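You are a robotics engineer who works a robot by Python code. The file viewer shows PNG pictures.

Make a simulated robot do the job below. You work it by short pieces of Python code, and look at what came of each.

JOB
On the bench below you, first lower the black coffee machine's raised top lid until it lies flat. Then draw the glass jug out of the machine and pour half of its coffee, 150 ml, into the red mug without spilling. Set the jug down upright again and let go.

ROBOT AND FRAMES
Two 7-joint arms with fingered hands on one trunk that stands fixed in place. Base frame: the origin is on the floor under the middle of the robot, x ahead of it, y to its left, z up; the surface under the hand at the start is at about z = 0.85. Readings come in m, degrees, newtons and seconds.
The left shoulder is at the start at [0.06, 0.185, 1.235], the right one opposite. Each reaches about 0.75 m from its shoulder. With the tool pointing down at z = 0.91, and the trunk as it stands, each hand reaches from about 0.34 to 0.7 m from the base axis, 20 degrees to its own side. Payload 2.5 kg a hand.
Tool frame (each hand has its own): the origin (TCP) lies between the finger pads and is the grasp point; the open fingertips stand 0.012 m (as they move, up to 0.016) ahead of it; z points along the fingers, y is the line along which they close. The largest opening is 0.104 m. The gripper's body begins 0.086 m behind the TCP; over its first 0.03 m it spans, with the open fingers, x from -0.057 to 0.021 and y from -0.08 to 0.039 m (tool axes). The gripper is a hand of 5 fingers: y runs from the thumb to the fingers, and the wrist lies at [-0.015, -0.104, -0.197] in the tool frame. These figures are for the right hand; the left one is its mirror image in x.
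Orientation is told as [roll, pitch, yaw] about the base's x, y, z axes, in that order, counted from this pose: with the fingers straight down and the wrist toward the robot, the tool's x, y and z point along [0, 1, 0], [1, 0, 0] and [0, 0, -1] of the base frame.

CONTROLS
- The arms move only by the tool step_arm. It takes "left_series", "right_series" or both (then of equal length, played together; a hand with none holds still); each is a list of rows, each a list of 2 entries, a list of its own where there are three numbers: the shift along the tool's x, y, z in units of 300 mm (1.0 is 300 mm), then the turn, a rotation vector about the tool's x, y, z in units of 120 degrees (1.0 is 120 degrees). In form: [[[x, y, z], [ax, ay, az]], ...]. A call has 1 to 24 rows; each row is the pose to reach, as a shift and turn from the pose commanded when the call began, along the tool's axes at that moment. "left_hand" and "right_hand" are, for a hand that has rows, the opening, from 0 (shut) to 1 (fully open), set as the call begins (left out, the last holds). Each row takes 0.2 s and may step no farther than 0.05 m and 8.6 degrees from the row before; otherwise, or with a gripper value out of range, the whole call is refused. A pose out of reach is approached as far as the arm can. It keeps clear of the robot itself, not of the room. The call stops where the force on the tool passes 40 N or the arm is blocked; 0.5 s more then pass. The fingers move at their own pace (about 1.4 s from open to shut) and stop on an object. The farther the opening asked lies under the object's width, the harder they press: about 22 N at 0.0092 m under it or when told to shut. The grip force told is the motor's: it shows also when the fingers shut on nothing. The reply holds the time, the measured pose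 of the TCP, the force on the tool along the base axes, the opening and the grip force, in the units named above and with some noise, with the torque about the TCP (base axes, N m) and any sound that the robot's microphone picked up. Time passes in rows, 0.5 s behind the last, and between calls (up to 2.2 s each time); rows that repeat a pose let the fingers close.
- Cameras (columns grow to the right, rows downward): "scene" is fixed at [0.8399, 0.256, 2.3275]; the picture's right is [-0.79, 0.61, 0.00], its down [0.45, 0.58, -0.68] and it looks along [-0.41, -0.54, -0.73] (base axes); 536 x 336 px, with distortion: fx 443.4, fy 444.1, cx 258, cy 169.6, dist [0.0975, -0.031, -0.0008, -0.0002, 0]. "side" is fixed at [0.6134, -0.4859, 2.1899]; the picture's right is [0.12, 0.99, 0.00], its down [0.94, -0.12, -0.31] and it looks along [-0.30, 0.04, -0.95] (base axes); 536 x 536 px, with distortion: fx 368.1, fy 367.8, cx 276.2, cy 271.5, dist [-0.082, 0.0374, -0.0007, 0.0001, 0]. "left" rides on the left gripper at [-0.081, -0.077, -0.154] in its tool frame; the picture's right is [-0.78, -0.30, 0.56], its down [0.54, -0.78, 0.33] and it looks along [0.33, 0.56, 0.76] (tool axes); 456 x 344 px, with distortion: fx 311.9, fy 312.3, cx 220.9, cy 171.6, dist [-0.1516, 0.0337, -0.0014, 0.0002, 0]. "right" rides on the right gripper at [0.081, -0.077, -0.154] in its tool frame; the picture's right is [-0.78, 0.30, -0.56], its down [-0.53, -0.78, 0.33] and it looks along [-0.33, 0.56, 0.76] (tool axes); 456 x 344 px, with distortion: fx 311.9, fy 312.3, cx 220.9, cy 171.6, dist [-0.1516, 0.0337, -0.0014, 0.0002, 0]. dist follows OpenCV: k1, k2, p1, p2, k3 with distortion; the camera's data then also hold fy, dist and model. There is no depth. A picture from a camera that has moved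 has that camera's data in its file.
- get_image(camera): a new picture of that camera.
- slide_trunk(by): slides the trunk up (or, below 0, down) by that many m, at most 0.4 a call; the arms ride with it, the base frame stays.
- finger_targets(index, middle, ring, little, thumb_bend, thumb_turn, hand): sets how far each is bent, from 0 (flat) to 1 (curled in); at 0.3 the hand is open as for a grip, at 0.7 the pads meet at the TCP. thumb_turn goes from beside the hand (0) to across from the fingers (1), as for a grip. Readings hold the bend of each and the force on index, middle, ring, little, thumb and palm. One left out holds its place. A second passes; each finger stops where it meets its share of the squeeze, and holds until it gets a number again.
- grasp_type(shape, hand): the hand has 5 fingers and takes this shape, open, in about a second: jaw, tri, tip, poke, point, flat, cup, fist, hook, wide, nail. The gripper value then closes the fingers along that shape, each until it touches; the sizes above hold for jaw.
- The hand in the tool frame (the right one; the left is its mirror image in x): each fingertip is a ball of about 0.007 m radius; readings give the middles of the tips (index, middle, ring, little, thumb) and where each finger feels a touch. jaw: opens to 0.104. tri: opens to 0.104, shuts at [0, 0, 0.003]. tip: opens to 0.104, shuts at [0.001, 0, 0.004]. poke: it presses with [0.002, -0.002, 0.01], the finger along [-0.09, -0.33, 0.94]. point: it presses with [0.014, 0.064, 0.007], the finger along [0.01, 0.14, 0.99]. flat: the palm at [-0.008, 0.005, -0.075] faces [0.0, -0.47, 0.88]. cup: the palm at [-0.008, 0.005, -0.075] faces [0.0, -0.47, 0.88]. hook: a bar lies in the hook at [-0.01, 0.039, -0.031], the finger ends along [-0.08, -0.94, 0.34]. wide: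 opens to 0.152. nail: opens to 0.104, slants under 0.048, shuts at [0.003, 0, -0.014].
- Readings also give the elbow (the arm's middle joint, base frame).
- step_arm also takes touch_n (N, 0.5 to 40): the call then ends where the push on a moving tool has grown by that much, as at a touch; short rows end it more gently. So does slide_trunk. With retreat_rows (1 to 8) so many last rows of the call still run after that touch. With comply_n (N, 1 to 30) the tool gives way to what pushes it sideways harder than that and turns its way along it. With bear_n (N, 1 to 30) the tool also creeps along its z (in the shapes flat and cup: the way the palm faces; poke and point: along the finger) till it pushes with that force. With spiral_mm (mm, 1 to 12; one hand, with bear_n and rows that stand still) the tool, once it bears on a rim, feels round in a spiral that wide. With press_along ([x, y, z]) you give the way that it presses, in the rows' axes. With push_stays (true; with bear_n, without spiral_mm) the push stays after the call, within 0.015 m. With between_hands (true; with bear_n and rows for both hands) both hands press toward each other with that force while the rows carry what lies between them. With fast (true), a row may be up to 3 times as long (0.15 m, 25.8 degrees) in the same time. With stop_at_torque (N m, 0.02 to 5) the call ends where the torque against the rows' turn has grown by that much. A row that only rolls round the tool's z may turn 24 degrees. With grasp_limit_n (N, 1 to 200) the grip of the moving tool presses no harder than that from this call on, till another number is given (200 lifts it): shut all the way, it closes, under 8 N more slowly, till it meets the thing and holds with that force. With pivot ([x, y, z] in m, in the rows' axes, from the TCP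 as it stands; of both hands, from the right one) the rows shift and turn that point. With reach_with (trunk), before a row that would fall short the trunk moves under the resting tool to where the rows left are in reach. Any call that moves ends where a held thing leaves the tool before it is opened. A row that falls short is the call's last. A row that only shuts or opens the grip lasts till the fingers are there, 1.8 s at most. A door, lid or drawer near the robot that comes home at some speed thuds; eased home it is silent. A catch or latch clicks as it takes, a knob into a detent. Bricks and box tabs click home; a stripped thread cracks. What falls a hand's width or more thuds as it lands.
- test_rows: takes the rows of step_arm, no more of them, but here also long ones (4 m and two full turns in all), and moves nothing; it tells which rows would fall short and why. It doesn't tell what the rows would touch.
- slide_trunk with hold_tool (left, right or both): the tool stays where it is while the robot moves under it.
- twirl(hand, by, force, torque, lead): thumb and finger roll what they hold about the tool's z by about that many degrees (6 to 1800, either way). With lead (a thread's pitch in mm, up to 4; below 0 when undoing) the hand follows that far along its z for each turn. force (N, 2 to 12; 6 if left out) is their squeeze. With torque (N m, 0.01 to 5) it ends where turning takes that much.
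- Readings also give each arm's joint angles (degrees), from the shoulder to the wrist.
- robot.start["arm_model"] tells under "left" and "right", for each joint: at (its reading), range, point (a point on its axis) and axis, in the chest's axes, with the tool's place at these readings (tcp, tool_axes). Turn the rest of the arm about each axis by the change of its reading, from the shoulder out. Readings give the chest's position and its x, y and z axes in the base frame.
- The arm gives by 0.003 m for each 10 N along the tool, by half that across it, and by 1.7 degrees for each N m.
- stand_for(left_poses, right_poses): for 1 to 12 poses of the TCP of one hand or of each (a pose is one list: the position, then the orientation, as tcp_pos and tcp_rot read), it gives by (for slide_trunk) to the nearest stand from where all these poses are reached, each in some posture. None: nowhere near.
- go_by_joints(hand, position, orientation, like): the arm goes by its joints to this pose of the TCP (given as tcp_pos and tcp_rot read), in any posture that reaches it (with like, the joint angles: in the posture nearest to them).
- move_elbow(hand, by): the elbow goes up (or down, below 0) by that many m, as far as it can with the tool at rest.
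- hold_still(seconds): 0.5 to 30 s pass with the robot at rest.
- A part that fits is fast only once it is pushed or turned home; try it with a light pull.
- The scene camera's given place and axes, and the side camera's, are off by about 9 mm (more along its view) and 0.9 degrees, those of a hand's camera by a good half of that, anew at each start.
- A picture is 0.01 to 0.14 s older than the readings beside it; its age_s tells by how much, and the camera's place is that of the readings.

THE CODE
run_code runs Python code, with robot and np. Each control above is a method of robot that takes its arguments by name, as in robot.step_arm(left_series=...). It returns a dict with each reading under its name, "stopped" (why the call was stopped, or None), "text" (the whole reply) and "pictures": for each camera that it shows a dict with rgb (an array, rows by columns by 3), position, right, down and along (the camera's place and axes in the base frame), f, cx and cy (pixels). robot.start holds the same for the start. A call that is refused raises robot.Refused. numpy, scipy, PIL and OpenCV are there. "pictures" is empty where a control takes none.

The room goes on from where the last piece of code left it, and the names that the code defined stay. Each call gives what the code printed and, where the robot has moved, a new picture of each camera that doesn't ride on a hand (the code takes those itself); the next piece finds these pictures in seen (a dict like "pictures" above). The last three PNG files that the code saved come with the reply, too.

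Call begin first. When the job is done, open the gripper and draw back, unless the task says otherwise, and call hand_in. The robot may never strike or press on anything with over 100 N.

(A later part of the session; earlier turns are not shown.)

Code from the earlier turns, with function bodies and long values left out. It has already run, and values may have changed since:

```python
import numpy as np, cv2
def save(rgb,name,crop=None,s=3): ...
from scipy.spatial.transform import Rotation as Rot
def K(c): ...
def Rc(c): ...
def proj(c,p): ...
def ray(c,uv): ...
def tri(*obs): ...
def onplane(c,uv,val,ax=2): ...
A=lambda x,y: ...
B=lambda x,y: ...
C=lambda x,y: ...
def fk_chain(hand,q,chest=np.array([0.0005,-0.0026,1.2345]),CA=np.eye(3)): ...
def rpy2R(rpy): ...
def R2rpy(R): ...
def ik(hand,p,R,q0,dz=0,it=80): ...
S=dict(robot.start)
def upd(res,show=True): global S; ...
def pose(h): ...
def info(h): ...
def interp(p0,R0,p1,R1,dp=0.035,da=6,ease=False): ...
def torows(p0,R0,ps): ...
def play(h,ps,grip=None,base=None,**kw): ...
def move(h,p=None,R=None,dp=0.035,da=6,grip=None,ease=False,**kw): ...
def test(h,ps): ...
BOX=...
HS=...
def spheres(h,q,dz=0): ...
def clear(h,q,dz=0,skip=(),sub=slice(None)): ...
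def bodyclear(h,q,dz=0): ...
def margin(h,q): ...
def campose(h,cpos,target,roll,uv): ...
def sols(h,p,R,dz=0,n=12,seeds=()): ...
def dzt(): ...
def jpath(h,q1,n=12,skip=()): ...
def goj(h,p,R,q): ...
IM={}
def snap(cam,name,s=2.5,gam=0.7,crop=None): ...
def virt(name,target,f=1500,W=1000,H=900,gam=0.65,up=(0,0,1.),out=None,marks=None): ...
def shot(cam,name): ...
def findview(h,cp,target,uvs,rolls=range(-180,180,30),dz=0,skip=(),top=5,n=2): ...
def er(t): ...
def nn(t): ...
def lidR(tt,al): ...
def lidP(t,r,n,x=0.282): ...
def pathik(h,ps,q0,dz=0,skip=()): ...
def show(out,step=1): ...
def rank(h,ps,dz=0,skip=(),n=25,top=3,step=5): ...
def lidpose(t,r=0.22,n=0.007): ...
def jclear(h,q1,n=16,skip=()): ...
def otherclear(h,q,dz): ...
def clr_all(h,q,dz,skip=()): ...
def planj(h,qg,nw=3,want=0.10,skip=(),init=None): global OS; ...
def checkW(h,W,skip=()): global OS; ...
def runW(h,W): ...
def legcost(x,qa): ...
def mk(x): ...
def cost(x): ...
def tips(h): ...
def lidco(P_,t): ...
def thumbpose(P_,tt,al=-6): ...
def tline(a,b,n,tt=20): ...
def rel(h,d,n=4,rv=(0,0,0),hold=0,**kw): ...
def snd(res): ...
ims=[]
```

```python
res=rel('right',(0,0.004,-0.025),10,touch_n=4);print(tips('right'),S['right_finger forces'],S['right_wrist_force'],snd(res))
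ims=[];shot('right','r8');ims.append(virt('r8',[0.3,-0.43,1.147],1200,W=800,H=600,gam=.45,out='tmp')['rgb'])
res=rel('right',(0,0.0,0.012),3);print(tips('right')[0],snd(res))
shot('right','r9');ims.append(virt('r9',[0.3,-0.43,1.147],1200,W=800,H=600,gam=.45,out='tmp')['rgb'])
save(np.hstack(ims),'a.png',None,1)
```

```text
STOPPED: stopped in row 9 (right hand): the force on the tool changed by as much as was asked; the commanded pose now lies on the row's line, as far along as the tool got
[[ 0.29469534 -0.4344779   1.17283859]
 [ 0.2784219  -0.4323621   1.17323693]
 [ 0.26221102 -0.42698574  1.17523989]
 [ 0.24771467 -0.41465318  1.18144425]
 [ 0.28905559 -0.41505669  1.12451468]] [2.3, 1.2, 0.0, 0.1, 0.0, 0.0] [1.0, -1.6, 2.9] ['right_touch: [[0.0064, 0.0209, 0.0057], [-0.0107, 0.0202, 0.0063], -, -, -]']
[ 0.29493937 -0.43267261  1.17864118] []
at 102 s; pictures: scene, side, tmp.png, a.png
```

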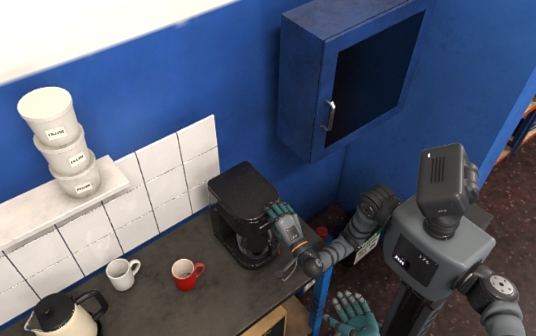

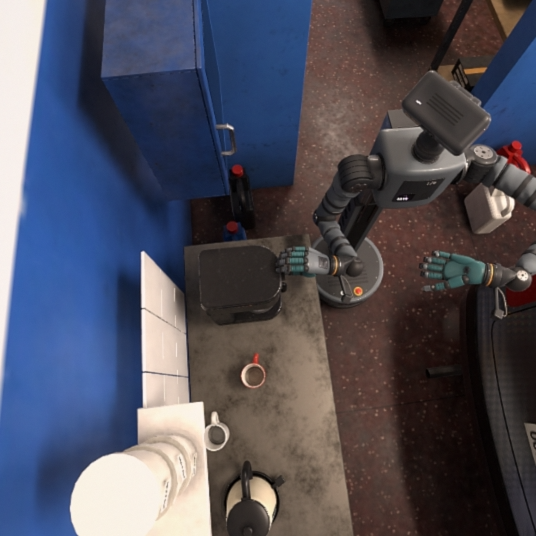

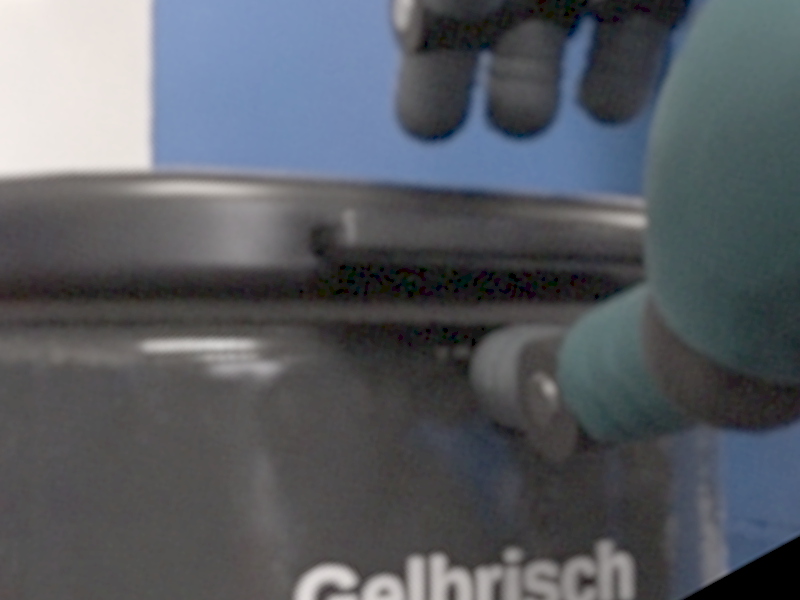

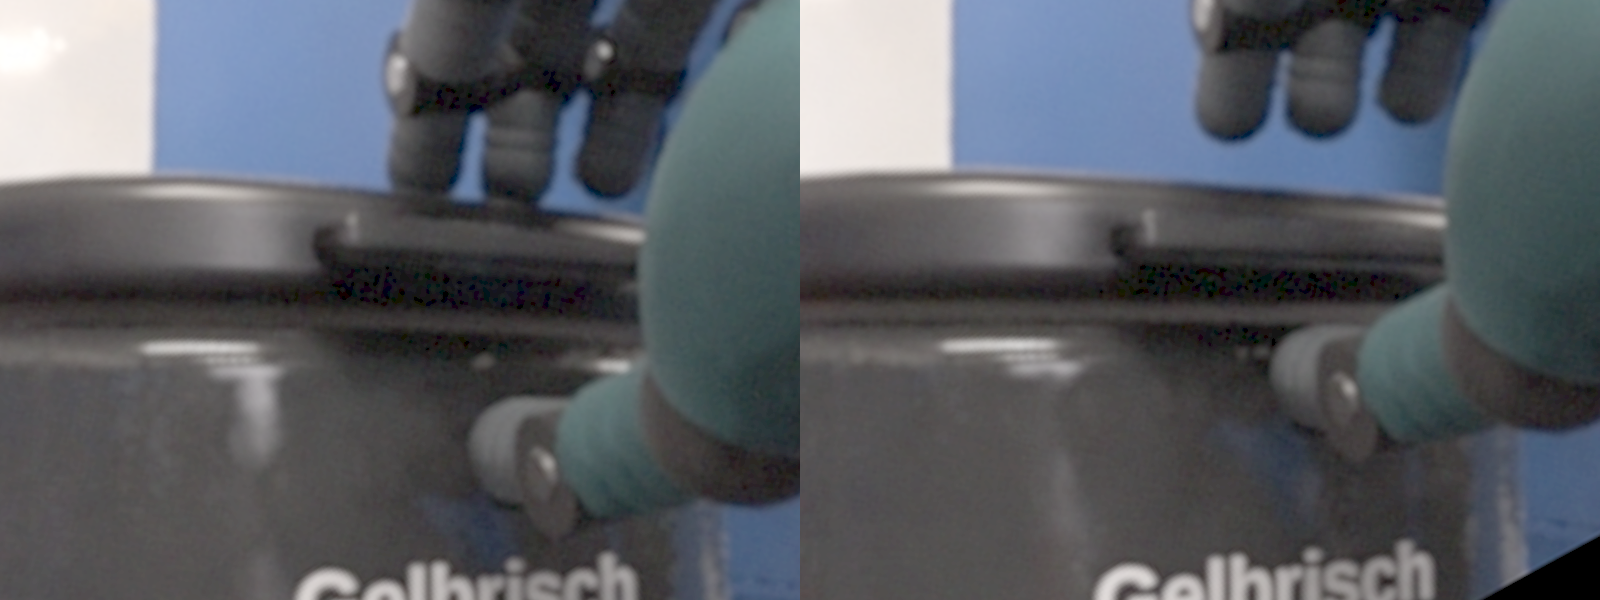

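```python
del BOX['lid']
BOX['handle']=([0.278,-0.46,0.91],[0.302,-0.397,1.02]);BOX['switch']=([0.22,-0.44,0.85],[0.24,-0.42,0.885])
rel('right',(0,0.03,0.0),3)
def gripR(psi,pitch=0):
    a=np.radians(psi);z=np.array([np.sin(a),-np.cos(a),0]);x=np.array([0,0,1.]);return np.array([x,np.cross(z,x),z]).T
pS,RS=np.array([0.35,-0.32,1.02]),gripR(35)
pa,Ra=pose('right')
way=[(pa+[0.02,0.03,-0.01],Ra),(pS,RS)]
pth=interp(pa,Ra,*way[0])+interp(*way[0],*way[1])
o=pathik('right',pth,S['right_joint angles'],dzt());show(o,2);print(test('right',way))
for psi in(10,20,35):
    R=gripR(psi);p=np.array([0.29,-0.408,0.982])-R@[0,0.039,-0.031]
    for dz in(0.05,0,-0.06):
        ss=[q for q in sols('right',p,R,dz,n=15) if q[1]<90 and q[5]<0];ss.sort(key=lambda q:-min(margin('right',q)/15,bodyclear('right',q,dz)/.04))
        print(psi,dz,[(q.round().tolist(),margin('right',q),bodyclear('right',q,dz)) for q in ss[:1]])
```

```text
[   0.    7.  -12.  121. -107.  -99.   53.] 0.0 16.5 (0.039, 'mach3', 9) 0.025 [ 0.08 -0.22  1.02]
[   2.    5.  -14.  116. -108. -102.   61.] 0.0 13.2 (0.041, 'mach3', 9) 0.018 [ 0.09 -0.21  1.02]
[   2.    5.  -15.  114. -107. -106.   75.] 0.0 9.5 (0.037, 'mach3', 10) 0.017 [ 0.09 -0.2   1.02]
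[   2.    5.  -17.  111. -105. -109.   90.] 0.0 6.3 (0.04, 'mach3', 9) 0.016 [ 0.09 -0.2   1.02]
[   1.    4.  -17.  108. -103. -111.  105.] 0.0 3.7 (0.043, 'mach3', 10) 0.014 [ 0.09 -0.2   1.02]
[   1.    4.  -18.  105. -100. -113.  120.] 0.0 1.9 (0.046, 'mach3', 10) 0.012 [ 0.08 -0.2   1.02]
[   1.    3.  -19.  102.  -97. -114.  136.] 0.0 1.1 (0.041, 'handle', 10) 0.01 [ 0.08 -0.19  1.01]
[   1.    3.  -19.   98.  -94. -114.  153.] 0.0 1.3 (0.027, 'handle', 10) 0.009 [ 0.08 -0.19  1.01]
[   1.    2.  -20.   94.  -91. -113.  169.] 0.0 2.3 (0.029, 'handle', 10) 0.007 [ 0.08 -0.19  1.01]
right hand would fall short: row 2 (row 2: joint 7 at its end (1 is at the shoulder); short by 0.005 m and 4.0 degrees; another posture of the arm reaches the last pose; with reach_with the robot looks for a place from which the rows are in reach)
right fingertips at the last pose, as now bent (base frame): [[0.334, -0.335, 1.027], [0.334, -0.335, 1.01], [0.331, -0.332, 0.994], [0.322, -0.324, 0.978], [0.374, -0.306, 1.021]]
10 0.05 [([66.0, -20.0, 131.0, 63.0, 161.0, -75.0, -125.0], 3.1, 0.02)]
10 0 [([81.0, -19.0, 144.0, 77.0, 147.0, -73.0, -119.0], 2.7, 0.033)]
10 -0.06 [([16.0, 4.0, 3.0, 89.0, -94.0, -113.0, 164.0], 2.0, 0.017)]
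20 0.05 [([9.0, 11.0, -11.0, 74.0, -73.0, -115.0, -170.0], 0.5, 0.034)]
20 0 []
20 -0.06 [([8.0, 1.0, 2.0, 99.0, -93.0, -104.0, 162.0], 9.8, 0.01)]
35 0.05 []
35 0 []
35 -0.06 [([-1.0, 20.0, -15.0, 112.0, -76.0, -112.0, 164.0], 2.5, 0.059)]
at 103 s; pictures: scene, side
```

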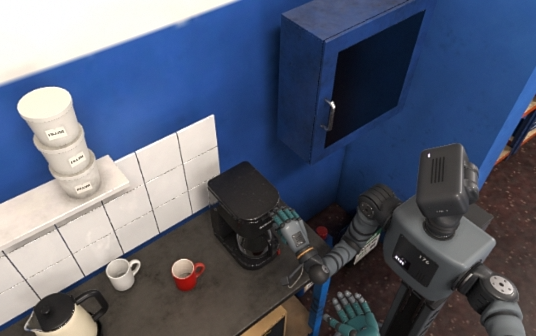

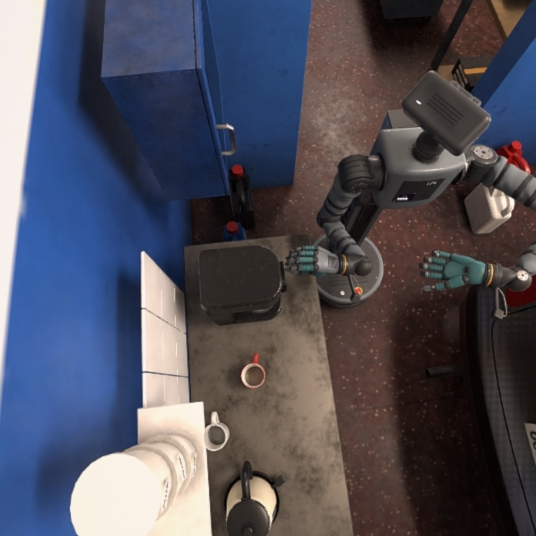

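```python
# jug frame: origin on the axis at the outer bottom; a = toward the lip (away from handle), c = up
prof_h=np.array([0.003,0.010,0.053,0.118,0.140]);prof_r=np.array([0.056,0.060,0.064,0.0475,0.048])
def jugpts(ph=prof_h,pr=prof_r,st=0.0015):
    g=np.arange(-0.07,0.07,st)+st/2;hh=np.arange(ph[0],ph[-1],st)+st/2;Aa,Hh=np.meshgrid(g,hh,indexing='ij')
    w=2*np.sqrt(np.maximum(0,np.interp(Hh,ph,pr)**2-Aa**2))*st*st*1e6;m=w>0
    return Aa[m],Hh[m],w[m]
JA,JH,JW=jugpts()
def cap(t):
    t=np.radians(t);z=JH*np.cos(t)-JA*np.sin(t);zl=prof_h[-1]*np.cos(t)-prof_r[-1]*np.sin(t);return JW[z<zl].sum()
print('level for 300',[(h,JW[JH<h].sum().round()) for h in(0.027,0.03,0.033,0.036)])
print([(t,round(cap(t))) for t in range(56,104,2)])
def jugR(gam,tilt):
    g=np.radians(gam);a=np.array([np.sin(g),-np.cos(g),0]);c=np.array([0,0,1.]);b=np.cross(c,a)
    return Rot.from_rotvec(b*np.radians(tilt)).as_matrix()@np.array([a,b,c]).T
def toolinjug(phi,bar=(0.022,-0.052),h=0.096):
    Rj=jugR(0,0);R=gripR(phi);return np.array([-0.099,0,h])-Rj.T@R@[0,bar[0],bar[1]],Rj.T@R
LIP=np.array([0.051,0,0.140]);MUG=np.array([0.562,-0.553,0.948])
def pourpose(G,gam,tilt,lip):
    Rj=jugR(gam,tilt);o=np.array(lip)-Rj@LIP;return o+Rj@G[0],Rj@G[1]
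def best(p,R,dz,skip=(),n=14):
    ss=[q for q in sols('right',p,R,dz,n=n,seeds=[[8,1,2,99,87,104,-18],[60,30,0,60,60,60,0]]) if q[1]<90 and q[5]>0 and abs(q[2])<110]
    ss.sort(key=lambda q:-min(margin('right',q)/15,bodyclear('right',q,dz)/.04,clear('right',q,dz,skip)[0]/.04))
    return [(q.round().tolist(),margin('right',q),bodyclear('right',q,dz),clear('right',q,dz,skip)) for q in ss[:1]]
for phi in(15,):
  G=toolinjug(phi)
  for gam in(20,45,70):
    for dz in(0.05,-0.05):
      for tilt in(45,88):
        p,R=pourpose(G,gam,tilt,MUG+[0,0,0.03 if tilt>60 else 0.07]);print(phi,gam,dz,tilt,(p+R@[-.015,-.104,-.197]).round(2),best(p,R,dz))
```

```text
level for 300 [(0.027, np.float64(271.0)), (0.03, np.float64(307.0)), (0.033, np.float64(344.0)), (0.036, np.float64(380.0))]
[(56, 711), (58, 660), (60, 611), (62, 563), (64, 516), (66, 471), (68, 428), (70, 385), (72, 345), (74, 306), (76, 269), (78, 233), (80, 199), (82, 167), (84, 137), (86, 108), (88, 82), (90, 55), (92, 37), (94, 20), (96, 8), (98, 2), (100, 0), (102, 0)]
15 20 0.05 45 [ 0.55 -0.27  1.2 ] [([61.0, 4.0, 18.0, 43.0, 117.0, 94.0, -33.0], 21.1, 0.055, (0.08, 'mug', 10))]
15 20 0.05 88 [ 0.62 -0.46  1.3 ] []
15 20 -0.05 45 [ 0.55 -0.27  1.2 ] [([75.0, -5.0, 41.0, 47.0, 90.0, 91.0, -46.0], 17.9, 0.052, (0.08, 'mug', 10))]
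15 20 -0.05 88 [ 0.62 -0.46  1.3 ] []
15 45 0.05 45 [ 0.43 -0.3   1.2 ] [([34.0, 9.0, 16.0, 91.0, 139.0, 92.0, -68.0], 23.2, 0.039, (0.042, 'mach', 8))]
15 45 0.05 88 [ 0.57 -0.44  1.3 ] []
15 45 -0.05 45 [ 0.43 -0.3   1.2 ] [([49.0, 6.0, 19.0, 93.0, 131.0, 99.0, -83.0], 15.8, 0.047, (0.042, 'mach', 8))]
15 45 -0.05 88 [ 0.57 -0.44  1.3 ] []
15 70 0.05 45 [ 0.34 -0.38  1.2 ] [([28.0, 6.0, 40.0, 106.0, 163.0, 81.0, -110.0], 1.4, 0.032, (-0.017, 'mach', 3))]
15 70 0.05 88 [ 0.52 -0.45  1.3 ] []
15 70 -0.05 45 [ 0.34 -0.38  1.2 ] [([38.0, 18.0, 31.0, 108.0, 164.0, 100.0, -109.0], 0.0, 0.066, (-0.017, 'mach', 3))]
15 70 -0.05 88 [ 0.52 -0.45  1.3 ] []
at 103 s; pictures: none, as the robot has not moved
```

```python
def wrap(a): return (a+180)%360-180
def ik_sw(p,R,sw,dz,q0=None):
    # sw: 0 = elbow down, + = elbow outward
    ch=np.array([0.0005,-0.0026,1.2345+dz]);sh=ch+[0.0585,-0.183,0];w=p+R@[-0.015,-0.1045,-0.1972]
    d=np.linalg.norm(w-sh);L1,L2=0.2708,0.2555
    if d>L1+L2-0.001 or d<0.17: return None
    n=(w-sh)/d;a=(L1**2-L2**2+d*d)/(2*d);rr=np.sqrt(L1**2-a*a)
    u=np.array([0,0,-1.]);u=u-n*(u@n);u/=np.linalg.norm(u);v=np.cross(u,n)
    el=sh+a*n+rr*(np.cos(np.radians(sw))*u+np.sin(np.radians(sw))*v)
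    q=np.array(q0 if q0 is not None else [30,20,0,80,90,90,0],float)
    for k in range(60):
        pp,RR,pts,axs=fk_chain('right',q,ch)
        t=np.cross(n,el-sh);t/=np.linalg.norm(t)
        Je=np.cross(axs,pts[3]-pts).T.copy();Je[:,3:]=0
        e=np.r_[p-pp,0.3*Rot.from_matrix(R@RR.T).as_rotvec(),t@(el-pts[3])]
        if np.linalg.norm(e)<3e-4: break
        J=np.vstack([np.cross(axs,pp-pts).T,0.3*axs.T,t@Je])
        dq=np.degrees(J.T@np.linalg.solve(J@J.T+2e-5*np.eye(7),e));q=q+dq*min(1,15/np.abs(dq).max())
    else: return None
    if np.linalg.norm(el-pts[3])>0.03: return None
    q=wrap(q)
    if q[5]<0: q[4]=wrap(q[4]+180);q[5]*=-1;q[6]=wrap(q[6]+180)
    return q
def flip(q): q=q.copy();q[4]=wrap(q[4]+180);q[5]*=-1;q[6]=wrap(q[6]+180);return q
def scan(name,p,R,dz,skip=(),sws=(-30,-15,0,15,30,45,60,80)):
    print(name,'dz',dz,'wrist',(p+R@[-.015,-.104,-.197]).round(2));q=None
    for sw in sws:
        q=ik_sw(p,R,sw,dz,q)
        if q is not None: print('   ',sw,q.round().astype(int),'m+',margin('right',q),'m-',margin('right',flip(q)),'body',bodyclear('right',q,dz),clear('right',q,dz,skip,slice(len(HS),None))[:2])
def jugpose(G,o,gam,tilt=0):
    Rj=jugR(gam,tilt);return np.array(o)+Rj@G[0],Rj@G[1]
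J0=np.array([0.290,-0.507,0.886])
for phi in(20,):
    G=toolinjug(phi)
    for dz in(0.05,-0.05): scan('grasp %d'%phi,*jugpose(G,J0,0),dz)
    for gam in(60,75,90):
        a=jugR(gam,0)[:,0]
        scan('pour g%d'%gam,*pourpose(G,gam,85,MUG-0.012*a+[0,0,0.025]),0.05,sws=(0,20,40,60,80))
```

```text
grasp 20 dz 0.05 wrist [ 0.36 -0.23  0.97]
    -30 [ 13 -16  33  76  68  80  11] m+ 7.2 m- 2.8 body -0.044 (0.078, 'bench')
    -15 [ 9 -8 20 76 80 89  8] m+ 15.2 m- 0.1 body -0.018 (0.078, 'bench')
    0 [ 7  1  8 76 91 99  7] m+ 16.2 m- -0.6 body 0.01 (0.078, 'bench')
    15 [  7  10  -4  76 103 108   9] m+ 6.8 m- 0.6 body 0.033 (0.078, 'bench')
    30 [  8  19 -16  76 116 117  12] m+ -2.1 m- -2.1 body 0.054 (0.078, 'bench')
    45 [ 12  27 -30  76 131 125  18] m+ -10.0 m- -10.0 body 0.074 (0.078, 'bench')
    60 [ 18  34 -45  76 148 131  27] m+ -16.1 m- -16.1 body 0.089 (0.071, 'handle')
    80 [ 31  40 -69  76 175 135  43] m+ -20.1 m- -20.1 body 0.102 (0.045, 'mach3')
grasp 20 dz -0.05 wrist [ 0.36 -0.23  0.97]
    -30 [ 14 -20  30  98  68  76 -11] m+ 3.0 m- 2.6 body -0.055 (0.078, 'bench')
    -15 [  9 -10  18  98  78  87 -14] m+ 13.1 m- 6.0 body -0.026 (0.078, 'bench')
    0 [  7   1   8  98  88  99 -15] m+ 16.4 m- 7.5 body 0.01 (0.056, 'bench')
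    15 [  6  12  -2  98  97 110 -15] m+ 4.8 m- 4.8 body 0.039 (0.029, 'bench')
    30 [  8  23 -13  98 108 122 -12] m+ -6.6 m- -6.6 body 0.066 (0.034, 'bench')
    45 [ 12  33 -25  98 121 132  -6] m+ -17.2 m- -17.2 body 0.091 (0.058, 'bench')
    60 [ 19  43 -39  98 138 141   5] m+ -26.2 m- -26.2 body 0.11 (0.053, 'handle')
    80 [ 36  52 -66  99 171 148  29] m+ -33.0 m- -33.0 body 0.126 (0.013, 'mach2')
pour g60 dz 0.05 wrist [ 0.51 -0.44  1.3 ]
    0 [ 76  29   7  27 163 100 -93] m+ 1.3 m- 15.2 body 0.104 (0.074, 'mach3')
    20 [  77   33  -13   27 -177  100  -88] m+ -13.1 m- 14.6 body 0.108 (0.069, 'mach3')
    40 [  79   38  -33   27 -157   99  -83] m+ 7.1 m- 15.7 body 0.113 (0.069, 'mach3')
    60 [  83   41  -55   27 -137   97  -79] m+ 18.3 m- 18.3 body 0.116 (0.074, 'mach3')
    80 [  88   43  -79   27 -117   93  -76] m+ 22.1 m- 22.1 body 0.118 (0.081, 'mach3')
pour g75 dz 0.05 wrist [ 0.48 -0.46  1.3 ]
    0 [  68   31   12   41  165  102 -112] m+ -1.1 m- 13.1 body 0.105 (0.047, 'mach3')
    20 [  68   38   -7   41 -175  102 -104] m+ -10.8 m- 12.5 body 0.114 (0.04, 'mach3')
    40 [  70   44  -27   41 -155  101  -97] m+ 9.3 m- 14.4 body 0.122 (0.036, 'mach3')
    60 [  77   49  -51   41 -135   96  -91] m+ 18.5 m- 18.5 body 0.128 (0.045, 'mach3')
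    80 [  86   52  -77   41 -116   91  -87] m+ 24.3 m- 24.3 body 0.132 (0.064, 'mach3')
pour g90 dz 0.05 wrist [ 0.46 -0.48  1.3 ]
    0 [  65   34   14   44  169  100 -129] m+ -5.2 m- 15.4 body 0.11 (0.034, 'mach3')
    20 [  65   41   -4   44 -171  100 -121] m+ -7.1 m- 15.3 body 0.119 (0.026, 'mach3')
    40 [  67   48  -24   44 -152   97 -114] m+ 12.4 m- 17.7 body 0.128 (0.023, 'mach3')
    60 [  74   54  -48   44 -133   93 -108] m+ 22.4 m- 22.4 body 0.135 (0.037, 'mach3')
    80 [  85   57  -76   44 -114   86 -104] m+ 28.8 m- 28.8 body 0.138 (0.061, 'mach3')
at 103 s; pictures: none, as the robot has not moved
```

```python
rel('right',(0.02,0.03,-0.01),3)
upd(robot.slide_trunk(by=-0.11,hold_tool='both'));info('right');info('left')
pS,RS=np.array([0.40,-0.33,1.05]),gripR(35)
o=pathik('right',interp(*pose('right'),pS,RS),S['right_joint angles'],dzt());show(o,3);print(test('right',[(pS,RS)]))
for cp in([0.36,-0.18,1.33],[0.38,-0.22,1.36]):
    print(cp);o=findview('left',cp,[0.37,-0.33,1.05],[(320,150),(370,170)],top=3,dz=dzt())
```

```text
right t 106.2 p [0.31, -0.3603, 1.1518] rot [-7.4, -70.0, -88.4] F [0.4, 0.5, -0.9] T [-0.02, -0.03, 0.01] w 0.0347 gf 0.0 
  q [17.6, 3.2, -13.2, 129.6, -108.8, -90.1, 28.0] elb [0.1602, -0.197, 0.9221] chest [0.0041, 0.0009, 1.1751] ff [0.0, 0.1, 0.1, 0.0, 0.0, 0.0] bend [0.56, 0.57, 0.56, 0.56, 0.57, 1.0]
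left t 106.2 p [0.3821, -0.0428, 1.3012] rot [137.6, 55.9, -142.6] F [-0.2, 0.0, 0.7] T [-0.01, 0.0, -0.01] w 0.04 gf 0.0 
  q [116.0, 43.1, -97.3, 92.9, 3.0, 61.9, -51.1] elb [0.2509, 0.3554, 1.2655] chest [0.0041, 0.0009, 1.1751] ff [0.1, 0.1, 0.0, 0.0, 0.1, 0.1] bend [0.59, 0.53, 0.58, 0.68, 0.74, 0.14]
[  18.    3.  -14.  127. -109.  -92.   36.] 0.0 17.2 (0.046, 'mach3', 9) 0.012 [ 0.16 -0.2   0.92]
[  18.    3.  -15.  123. -109.  -98.   56.] 0.0 16.5 (0.038, 'mach3', 10) 0.012 [ 0.16 -0.2   0.93]
[  18.    3.  -16.  118. -107. -104.   78.] 0.0 11.2 (0.04, 'mach3', 10) 0.012 [ 0.16 -0.2   0.93]
[  18.    3.  -17.  114. -103. -108.  100.] 0.0 7.1 (0.042, 'mach3', 10) 0.012 [ 0.16 -0.2   0.92]
[  18.    3.  -18.  110.  -98. -110.  123.] 0.0 4.8 (0.042, 'handle', 10) 0.011 [ 0.16 -0.19  0.92]
[  17.    2.  -19.  105.  -94. -110.  147.] 0.0 4.6 (0.047, 'handle', 10) 0.009 [ 0.16 -0.19  0.92]
every row is in reach
right fingertips at the last pose, as now bent (base frame): [[0.383, -0.348, 1.056], [0.384, -0.347, 1.039], [0.381, -0.345, 1.023], [0.372, -0.337, 1.006], [0.424, -0.318, 1.05]]
[0.36, -0.18, 1.33]
0.91 (320, 150) -60 [ 0.35  -0.198  1.141] [-35.  26. -10.] [ 128.    2. -103.   85.  -54.   53.  -93.] 24.8 (0.209, 'mach3', 9) 0.03
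0.86 (320, 150) -30 [ 0.389 -0.2    1.143] [-28.  14. -35.] [ 119.   -2.  -97.   69.  -56.   59. -133.] 21.2 (0.198, 'mach3', 9) 0.032
0.84 (370, 170) -30 [ 0.416 -0.191  1.149] [-22.   8. -29.] [ 123.   -1. -100.   71.  -61.   56. -129.] 21.6 (0.223, 'mach3', 9) 0.029
[0.38, -0.22, 1.36]
0.53 (370, 170) -60 [ 0.394 -0.192  1.172] [-18.  22. -10.] [ 115.  -12.  -76.   56.  -81.   89. -108.] 11.4 (0.231, 'mach3', 9) 0.017
0.37 (320, 150) -60 [ 0.37  -0.208  1.17 ] [-25.  28. -15.] [ 126.  -11.  -98.   57.  -49.   75. -114.] 12.3 (0.201, 'mach3', 9) 0.009
0.25 (370, 170) -60 [ 0.394 -0.192  1.172] [-18.  22. -10.] [ 129.  -11. -101.   56.  -53.   76. -114.] 11.7 (0.231, 'mach3', 9) 0.004
at 106 s; pictures: scene, side
```

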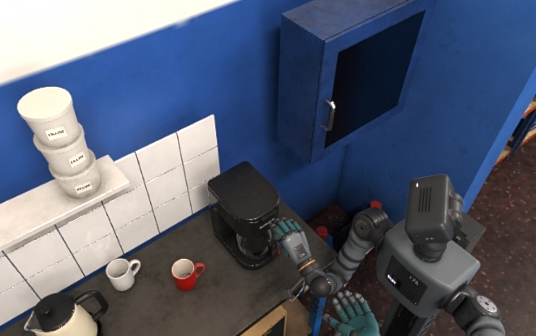

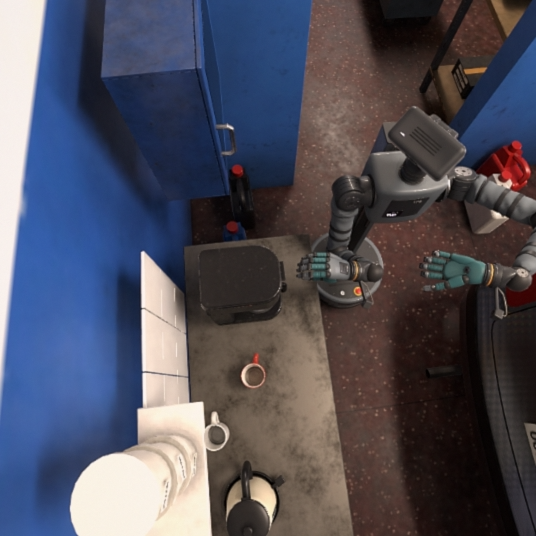

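```python
pS=np.array([0.41,-0.34,1.0])
print(test('right',[(pS,RS)]))
move('right',pS,RS,grip=0.5);info('right')
OS=spheres('right',S['right_joint angles'],dzt())
p,R=campose('left',np.array([0.37,-0.16,1.37]),[0.39,-0.31,1.0],-60,(320,150))
pth=interp(*pose('left'),p,R);o=pathik('left',pth,S['left_joint angles'],dzt())
for a in o[::3]+o[-1:]: print(a[0].round(),round(a[1],4),np.round(clr_all('left',a[0],dzt()),3))
print(test('left',[(p,R)]))
```

```text
every row is in reach
right fingertips at the last pose, as now bent (base frame): [[0.393, -0.358, 1.006], [0.394, -0.357, 0.989], [0.391, -0.355, 0.973], [0.382, -0.346, 0.957], [0.434, -0.328, 1.0]]
right t 109.9 p [0.4109, -0.3392, 0.9991] rot [90.0, 0.1, -144.9] F [0.2, -0.2, -0.3] T [0.02, 0.0, -0.02] w 0.0519 gf 0.0 
  q [14.3, 3.0, -16.8, 97.1, -89.8, -108.8, 159.3] elb [0.147, -0.1922, 0.9168] chest [0.0043, 0.001, 1.1748] ff [0.0, 0.0, 0.1, 0.1, 0.0, 0.0] bend [0.5, 0.5, 0.5, 0.5, 0.5, 1.0]
[116.  40. -97.  89.   0.  66. -54.] 0.0 [0.101 0.109 0.14 ]
[117.  33. -97.  82.  -8.  72. -63.] 0.0 [0.131 0.095 0.113]
[119.  26. -98.  76. -16.  76. -72.] 0.0 [0.161 0.082 0.089]
[122.  20. -98.  74. -24.  77. -80.] 0.0 [0.189 0.068 0.069]
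[125.  14. -99.  74. -33.  76. -87.] 0.0 [0.215 0.056 0.051]
[ 129.    9. -100.   76.  -41.   72.  -93.] 0.0 [0.24  0.044 0.034]
[ 133.    4. -101.   81.  -50.   66.  -95.] 0.0 [0.255 0.033 0.024]
[ 133.    4. -101.   81.  -50.   66.  -95.] 0.0 [0.255 0.033 0.024]
every row is in reach
left fingertips at the last pose, as now bent (base frame): [[0.398, -0.163, 1.18], [0.394, -0.149, 1.166], [0.389, -0.131, 1.165], [0.383, -0.107, 1.174], [0.428, -0.19, 1.21]]
at 110 s; pictures: scene, side
```

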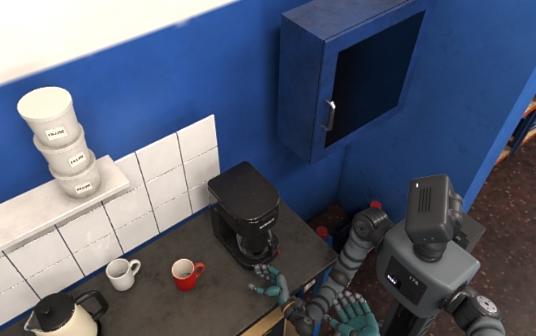

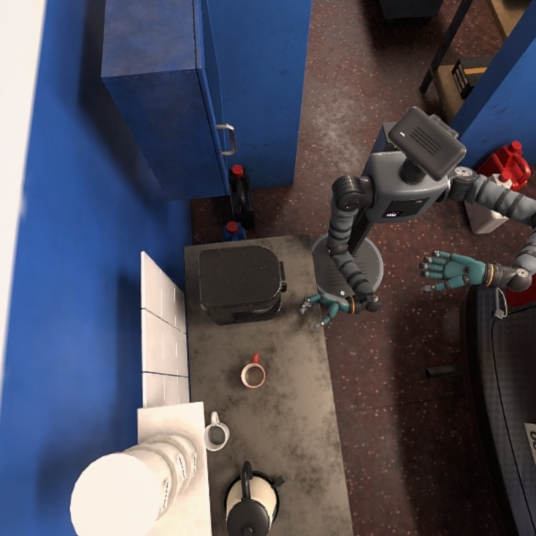

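```python
upd(robot.grasp_type(shape='fist',hand='left'))
p,R=campose('left',np.array([0.37,-0.16,1.385]),[0.39,-0.31,1.0],-60,(320,150))
move('left',p,R);info('left')
def plane_view(c,o,ex,ey,xr,yr,s=4000,gam=0.7,grid=0.01):
    # picture right = ex, picture up = ey
    W=int((xr[1]-xr[0])*s);H=int((yr[1]-yr[0])*s)
    X,Y=np.meshgrid(xr[0]+(np.arange(W)+.5)/s,yr[1]-(np.arange(H)+.5)/s)
    Pw=np.array(o)+X[...,None]*np.array(ex)+Y[...,None]*np.array(ey)
    q=(Pw-c['position'])@Rc(c).T;x=q[...,0]/q[...,2];y=q[...,1]/q[...,2];k1,k2,p1,p2,k3=c['dist'];r2=x*x+y*y;d=1+k1*r2+k2*r2*r2
    u=(x*d+2*p1*x*y+p2*(r2+2*x*x))*c['f']+c['cx'];v=(y*d+p1*(r2+2*y*y)+2*p2*x*y)*c['fy']+c['cy']
    im=cv2.remap(np.ascontiguousarray(c['rgb']).astype(np.uint8),u.astype(np.float32),v.astype(np.float32),cv2.INTER_CUBIC)
    im=np.clip((im/255.)**gam*255,0,255).astype(np.uint8)
    f=lambda a,b:(int(round((a-xr[0])*s)),int(round((yr[1]-b)*s)))
    if grid:
        for a in np.arange(np.ceil(xr[0]/grid)*grid,xr[1],grid):
            for b in np.arange(np.ceil(yr[0]/grid)*grid,yr[1],grid): cv2.circle(im,f(a,b),1,(255,255,0),-1)
            if round(a/grid)%2==0: cv2.putText(im,str(int(round(a*1000))),(f(a,0)[0]-12,H-4),0,.4,(255,255,0),1)
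        for b in np.arange(np.ceil(yr[0]/grid)*grid,yr[1],grid):
            if round(b/grid)%2==0: cv2.putText(im,str(int(round(b*1000))),(2,f(0,b)[1]+4),0,.4,(255,255,0),1)
    return im,f
def handview(c,x=0.010,s=3500):
    p,R=pose('right');im,f=plane_view(c,p+R[:,0]*x,R[:,1],R[:,2],(-0.06,0.09),(-0.12,0.04),s)
    for t in S['right_fingertips']: cv2.circle(im,f(t[1],t[2]),3,(255,0,0),-1)
    return im
upd(robot.grasp_type(shape='hook',hand='right'));upd(robot.hold_still(seconds=1))
A_=[];B_=[]
for g in(1,0.5,0):
    rel('right',(0,0,0),8,grip=g);print(g,S['right_grip_width'],S['right_bend'],S['right_fingertips'],S['right_finger forces'])
    A_.append(handview(shot('left','h%s'%g)));B_.append(handview(shot('right','hr%s'%g)))
save(np.vstack([np.hstack(A_),np.hstack(B_)]),'a.png',None,1)
save(IM['h0']['rgb'],'b.png',None,2)
```

```text
left t 116.4 p [0.3591, -0.1592, 1.1939] rot [-27.1, 27.6, -3.1] F [0.4, 0.3, -0.3] T [-0.03, -0.03, 0.0] w 0.0961 gf 0.0 
  q [134.1, 4.0, -99.0, 78.7, -50.0, 69.7, -95.0] elb [0.2565, 0.1836, 1.3598] chest [0.0045, -0.0001, 1.1739] ff [0.1, 0.0, 0.0, 0.0, 0.0, 0.1] bend [1.0, 1.0, 1.0, 1.0, 0.86, 0.84]
1 0.0398 [0.59, 0.52, 0.58, 0.67, 0.75, 0.13] [[0.0079, 0.0341, -0.0168], [-0.0102, 0.0369, -0.0098], [-0.0282, 0.0308, -0.0161], [-0.047, 0.0213, -0.0295], [0.049, 0.0494, -0.0426]] [0.1, 0.0, 0.0, 0.0, 0.0, 0.0]
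0.5 0.0202 [0.8, 0.78, 0.8, 0.82, 0.74, 0.13] [[0.0083, 0.0122, -0.0338], [-0.0097, 0.0131, -0.0282], [-0.0271, 0.0074, -0.0343], [-0.0447, 0.0036, -0.0467], [0.0503, 0.0486, -0.0407]] [0.0, 0.0, 0.0, 0.0, 0.1, 0.0]
0 0.0003 [1.0, 1.0, 0.99, 0.97, 0.82, 0.13] [[0.0071, 0.0011, -0.0588], [-0.0101, 0.0017, -0.0583], [-0.0276, -0.0006, -0.0621], [-0.0432, -0.0026, -0.0643], [0.0391, 0.0516, -0.0435]] [0.1, 0.1, 0.0, 0.0, 0.1, 0.1]
at 127 s; pictures: scene, side, a.png, b.png
```

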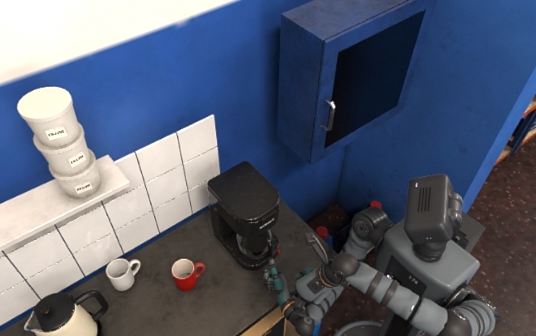

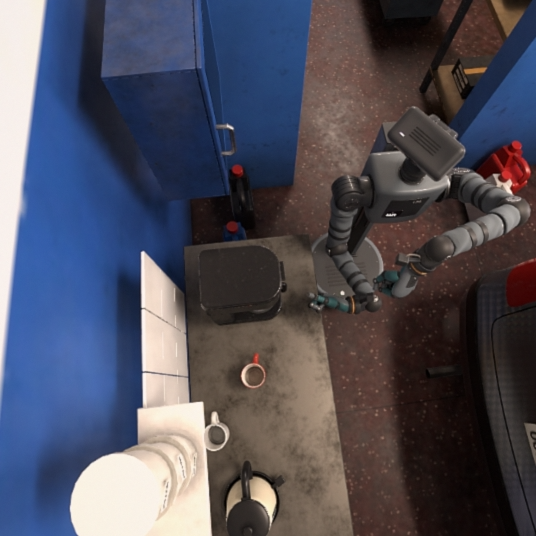

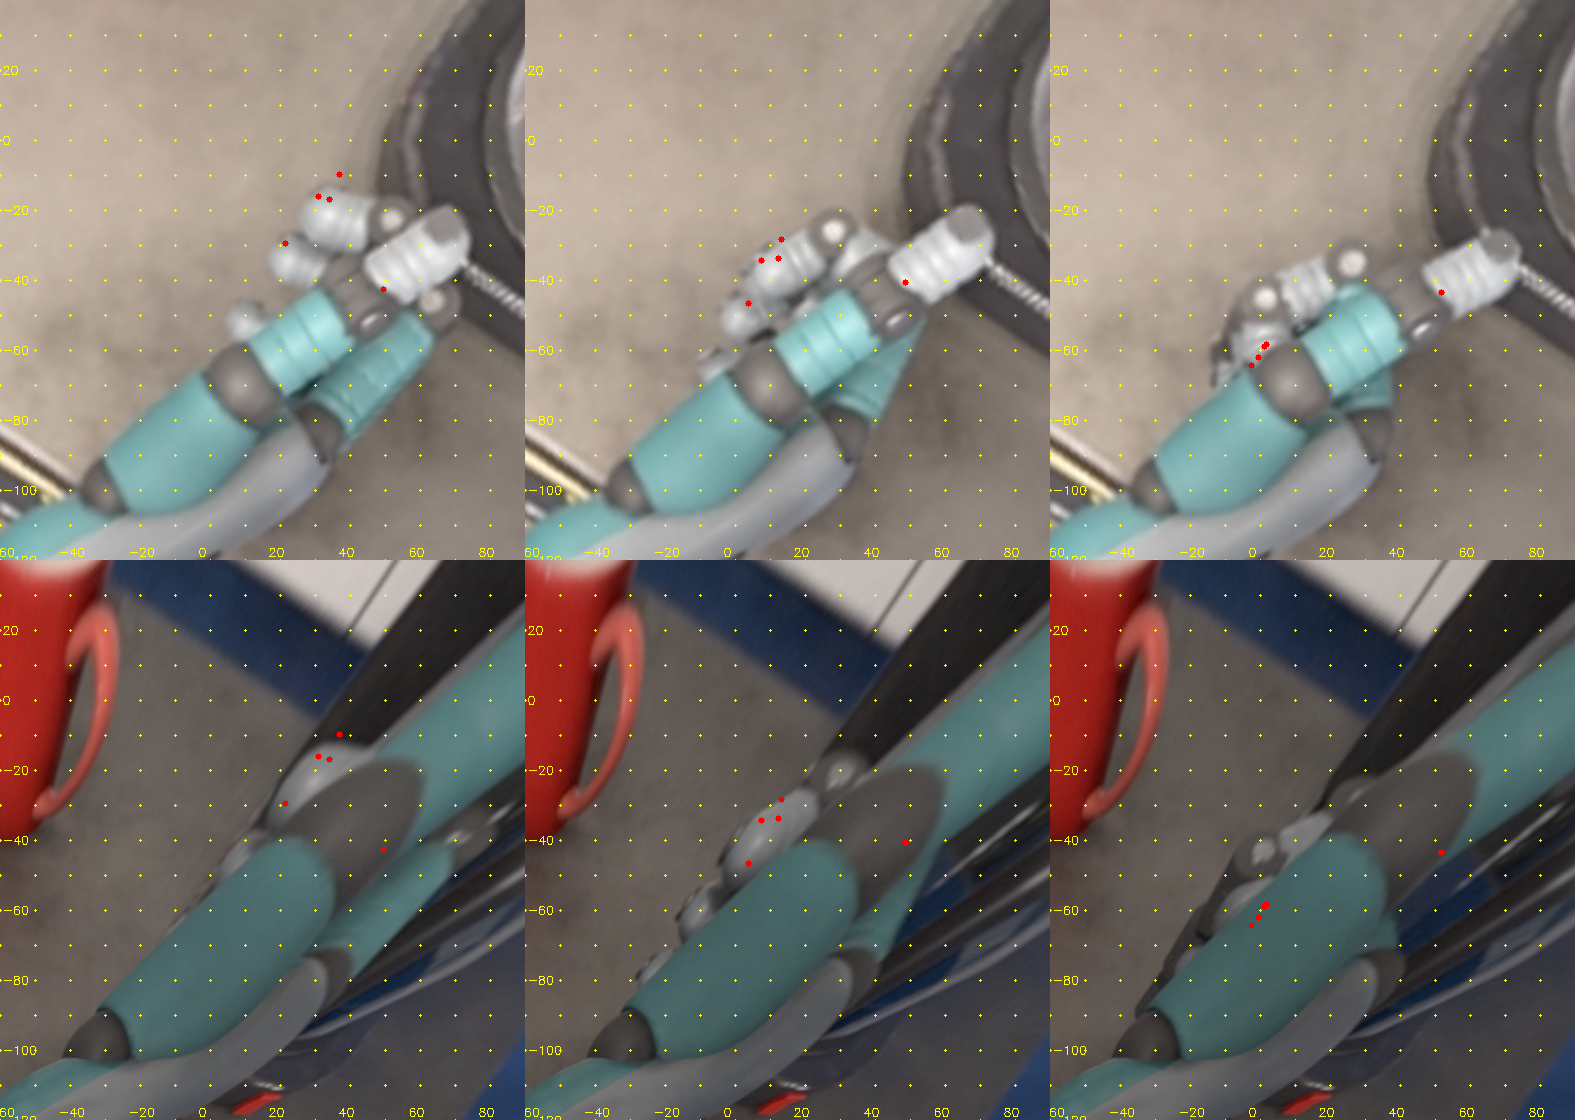

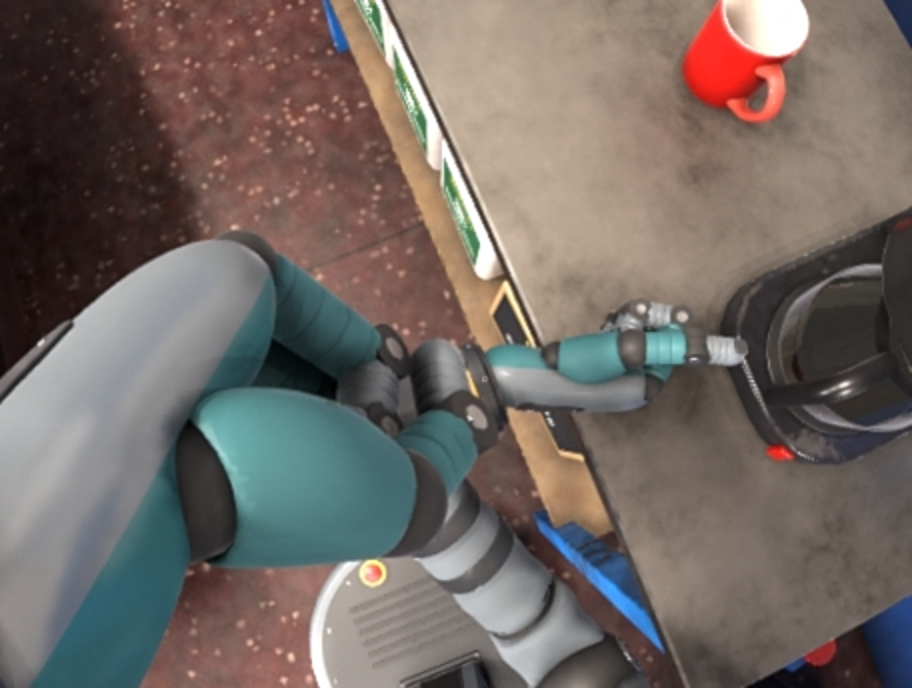

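```python
def ft(show=True,**k):
    res=upd(robot.finger_targets(hand='right',**k))
    if show: print(k,'t',S['clock'],S['right_shape'],S['right_bend'],(np.array(S['right_fingertips'])*1000).round().astype(int).tolist(),S['right_finger forces'])
    return res
def hs(t=0.5):
    res=upd(robot.hold_still(seconds=t));print('hold',S['right_bend'],(np.array(S['right_fingertips'])*1000).round().astype(int).tolist(),S['right_finger forces']);return res
rel('right',(0,0,0),8,grip=1.0);hs()
ft(thumb_bend=0.3,thumb_turn=1.0);hs(1);hs(1)
A_=[handview(shot('left','h1b'))];B_=[handview(shot('right','hr1b'))]
ft(index=1,middle=1,ring=1,little=1)
A_.append(handview(shot('left','h1c')));B_.append(handview(shot('right','hr1c')))
hs();hs(1);hs(1)
A_.append(handview(shot('left','h1d')));B_.append(handview(shot('right','hr1d')))
save(np.vstack([np.hstack(A_),np.hstack(B_)]),'a.png',None,1)
```

```text
hold [0.59, 0.53, 0.58, 0.67, 0.76, 0.13] [[7, 33, -16], [-10, 36, -10], [-29, 31, -14], [-48, 22, -30], [48, 48, -42]] [0.0, 0.0, 0.0, 0.0, 0.1, 0.0]
{'thumb_bend': 0.3, 'thumb_turn': 1.0} t 130.8 fingers [0.59, 0.53, 0.58, 0.67, 0.32, 0.33] [[7, 33, -16], [-10, 36, -10], [-29, 31, -14], [-48, 22, -30], [79, -12, -24]] [0.0, 0.0, 0.0, 0.0, 0.0, 0.0]
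hold [0.59, 0.53, 0.58, 0.67, 0.35, 0.66] [[7, 33, -16], [-10, 36, -10], [-29, 31, -14], [-48, 22, -30], [52, -59, -10]] [0.1, 0.0, 0.1, 0.0, 0.1, 0.0]
hold [0.59, 0.53, 0.58, 0.67, 0.34, 0.96] [[7, 33, -16], [-10, 36, -10], [-29, 31, -14], [-48, 22, -30], [2, -60, 2]] [0.0, 0.1, 0.0, 0.0, 0.0, 0.0]
{'index': 1, 'middle': 1, 'ring': 1, 'little': 1} t 134.0 fingers [0.8, 0.76, 0.78, 0.77, 0.35, 0.98] [[6, 7, -27], [-11, 10, -20], [-27, 5, -27], [-45, 8, -38], [0, -60, 2]] [0.0, 0.0, 0.0, 0.1, 0.0, 0.1]
hold [0.87, 0.84, 0.85, 0.81, 0.34, 1.0] [[7, -1, -37], [-8, -1, -31], [-26, -4, -39], [-44, 7, -47], [0, -60, 2]] [0.1, 0.0, 0.1, 0.0, 0.0, 0.0]
hold [1.0, 0.99, 0.99, 0.84, 0.34, 1.0] [[7, -6, -57], [-9, -7, -55], [-25, -8, -61], [-42, 6, -50], [0, -60, 2]] [0.0, 0.0, 0.0, 0.1, 0.1, 0.0]
hold [1.0, 1.0, 1.0, 0.93, 0.34, 1.0] [[5, -6, -58], [-9, -7, -57], [-26, -9, -63], [-42, -5, -58], [0, -60, 2]] [0.0, 0.0, 0.0, 0.0, 0.1, 0.0]
at 136 s; pictures: scene, side, a.png
```

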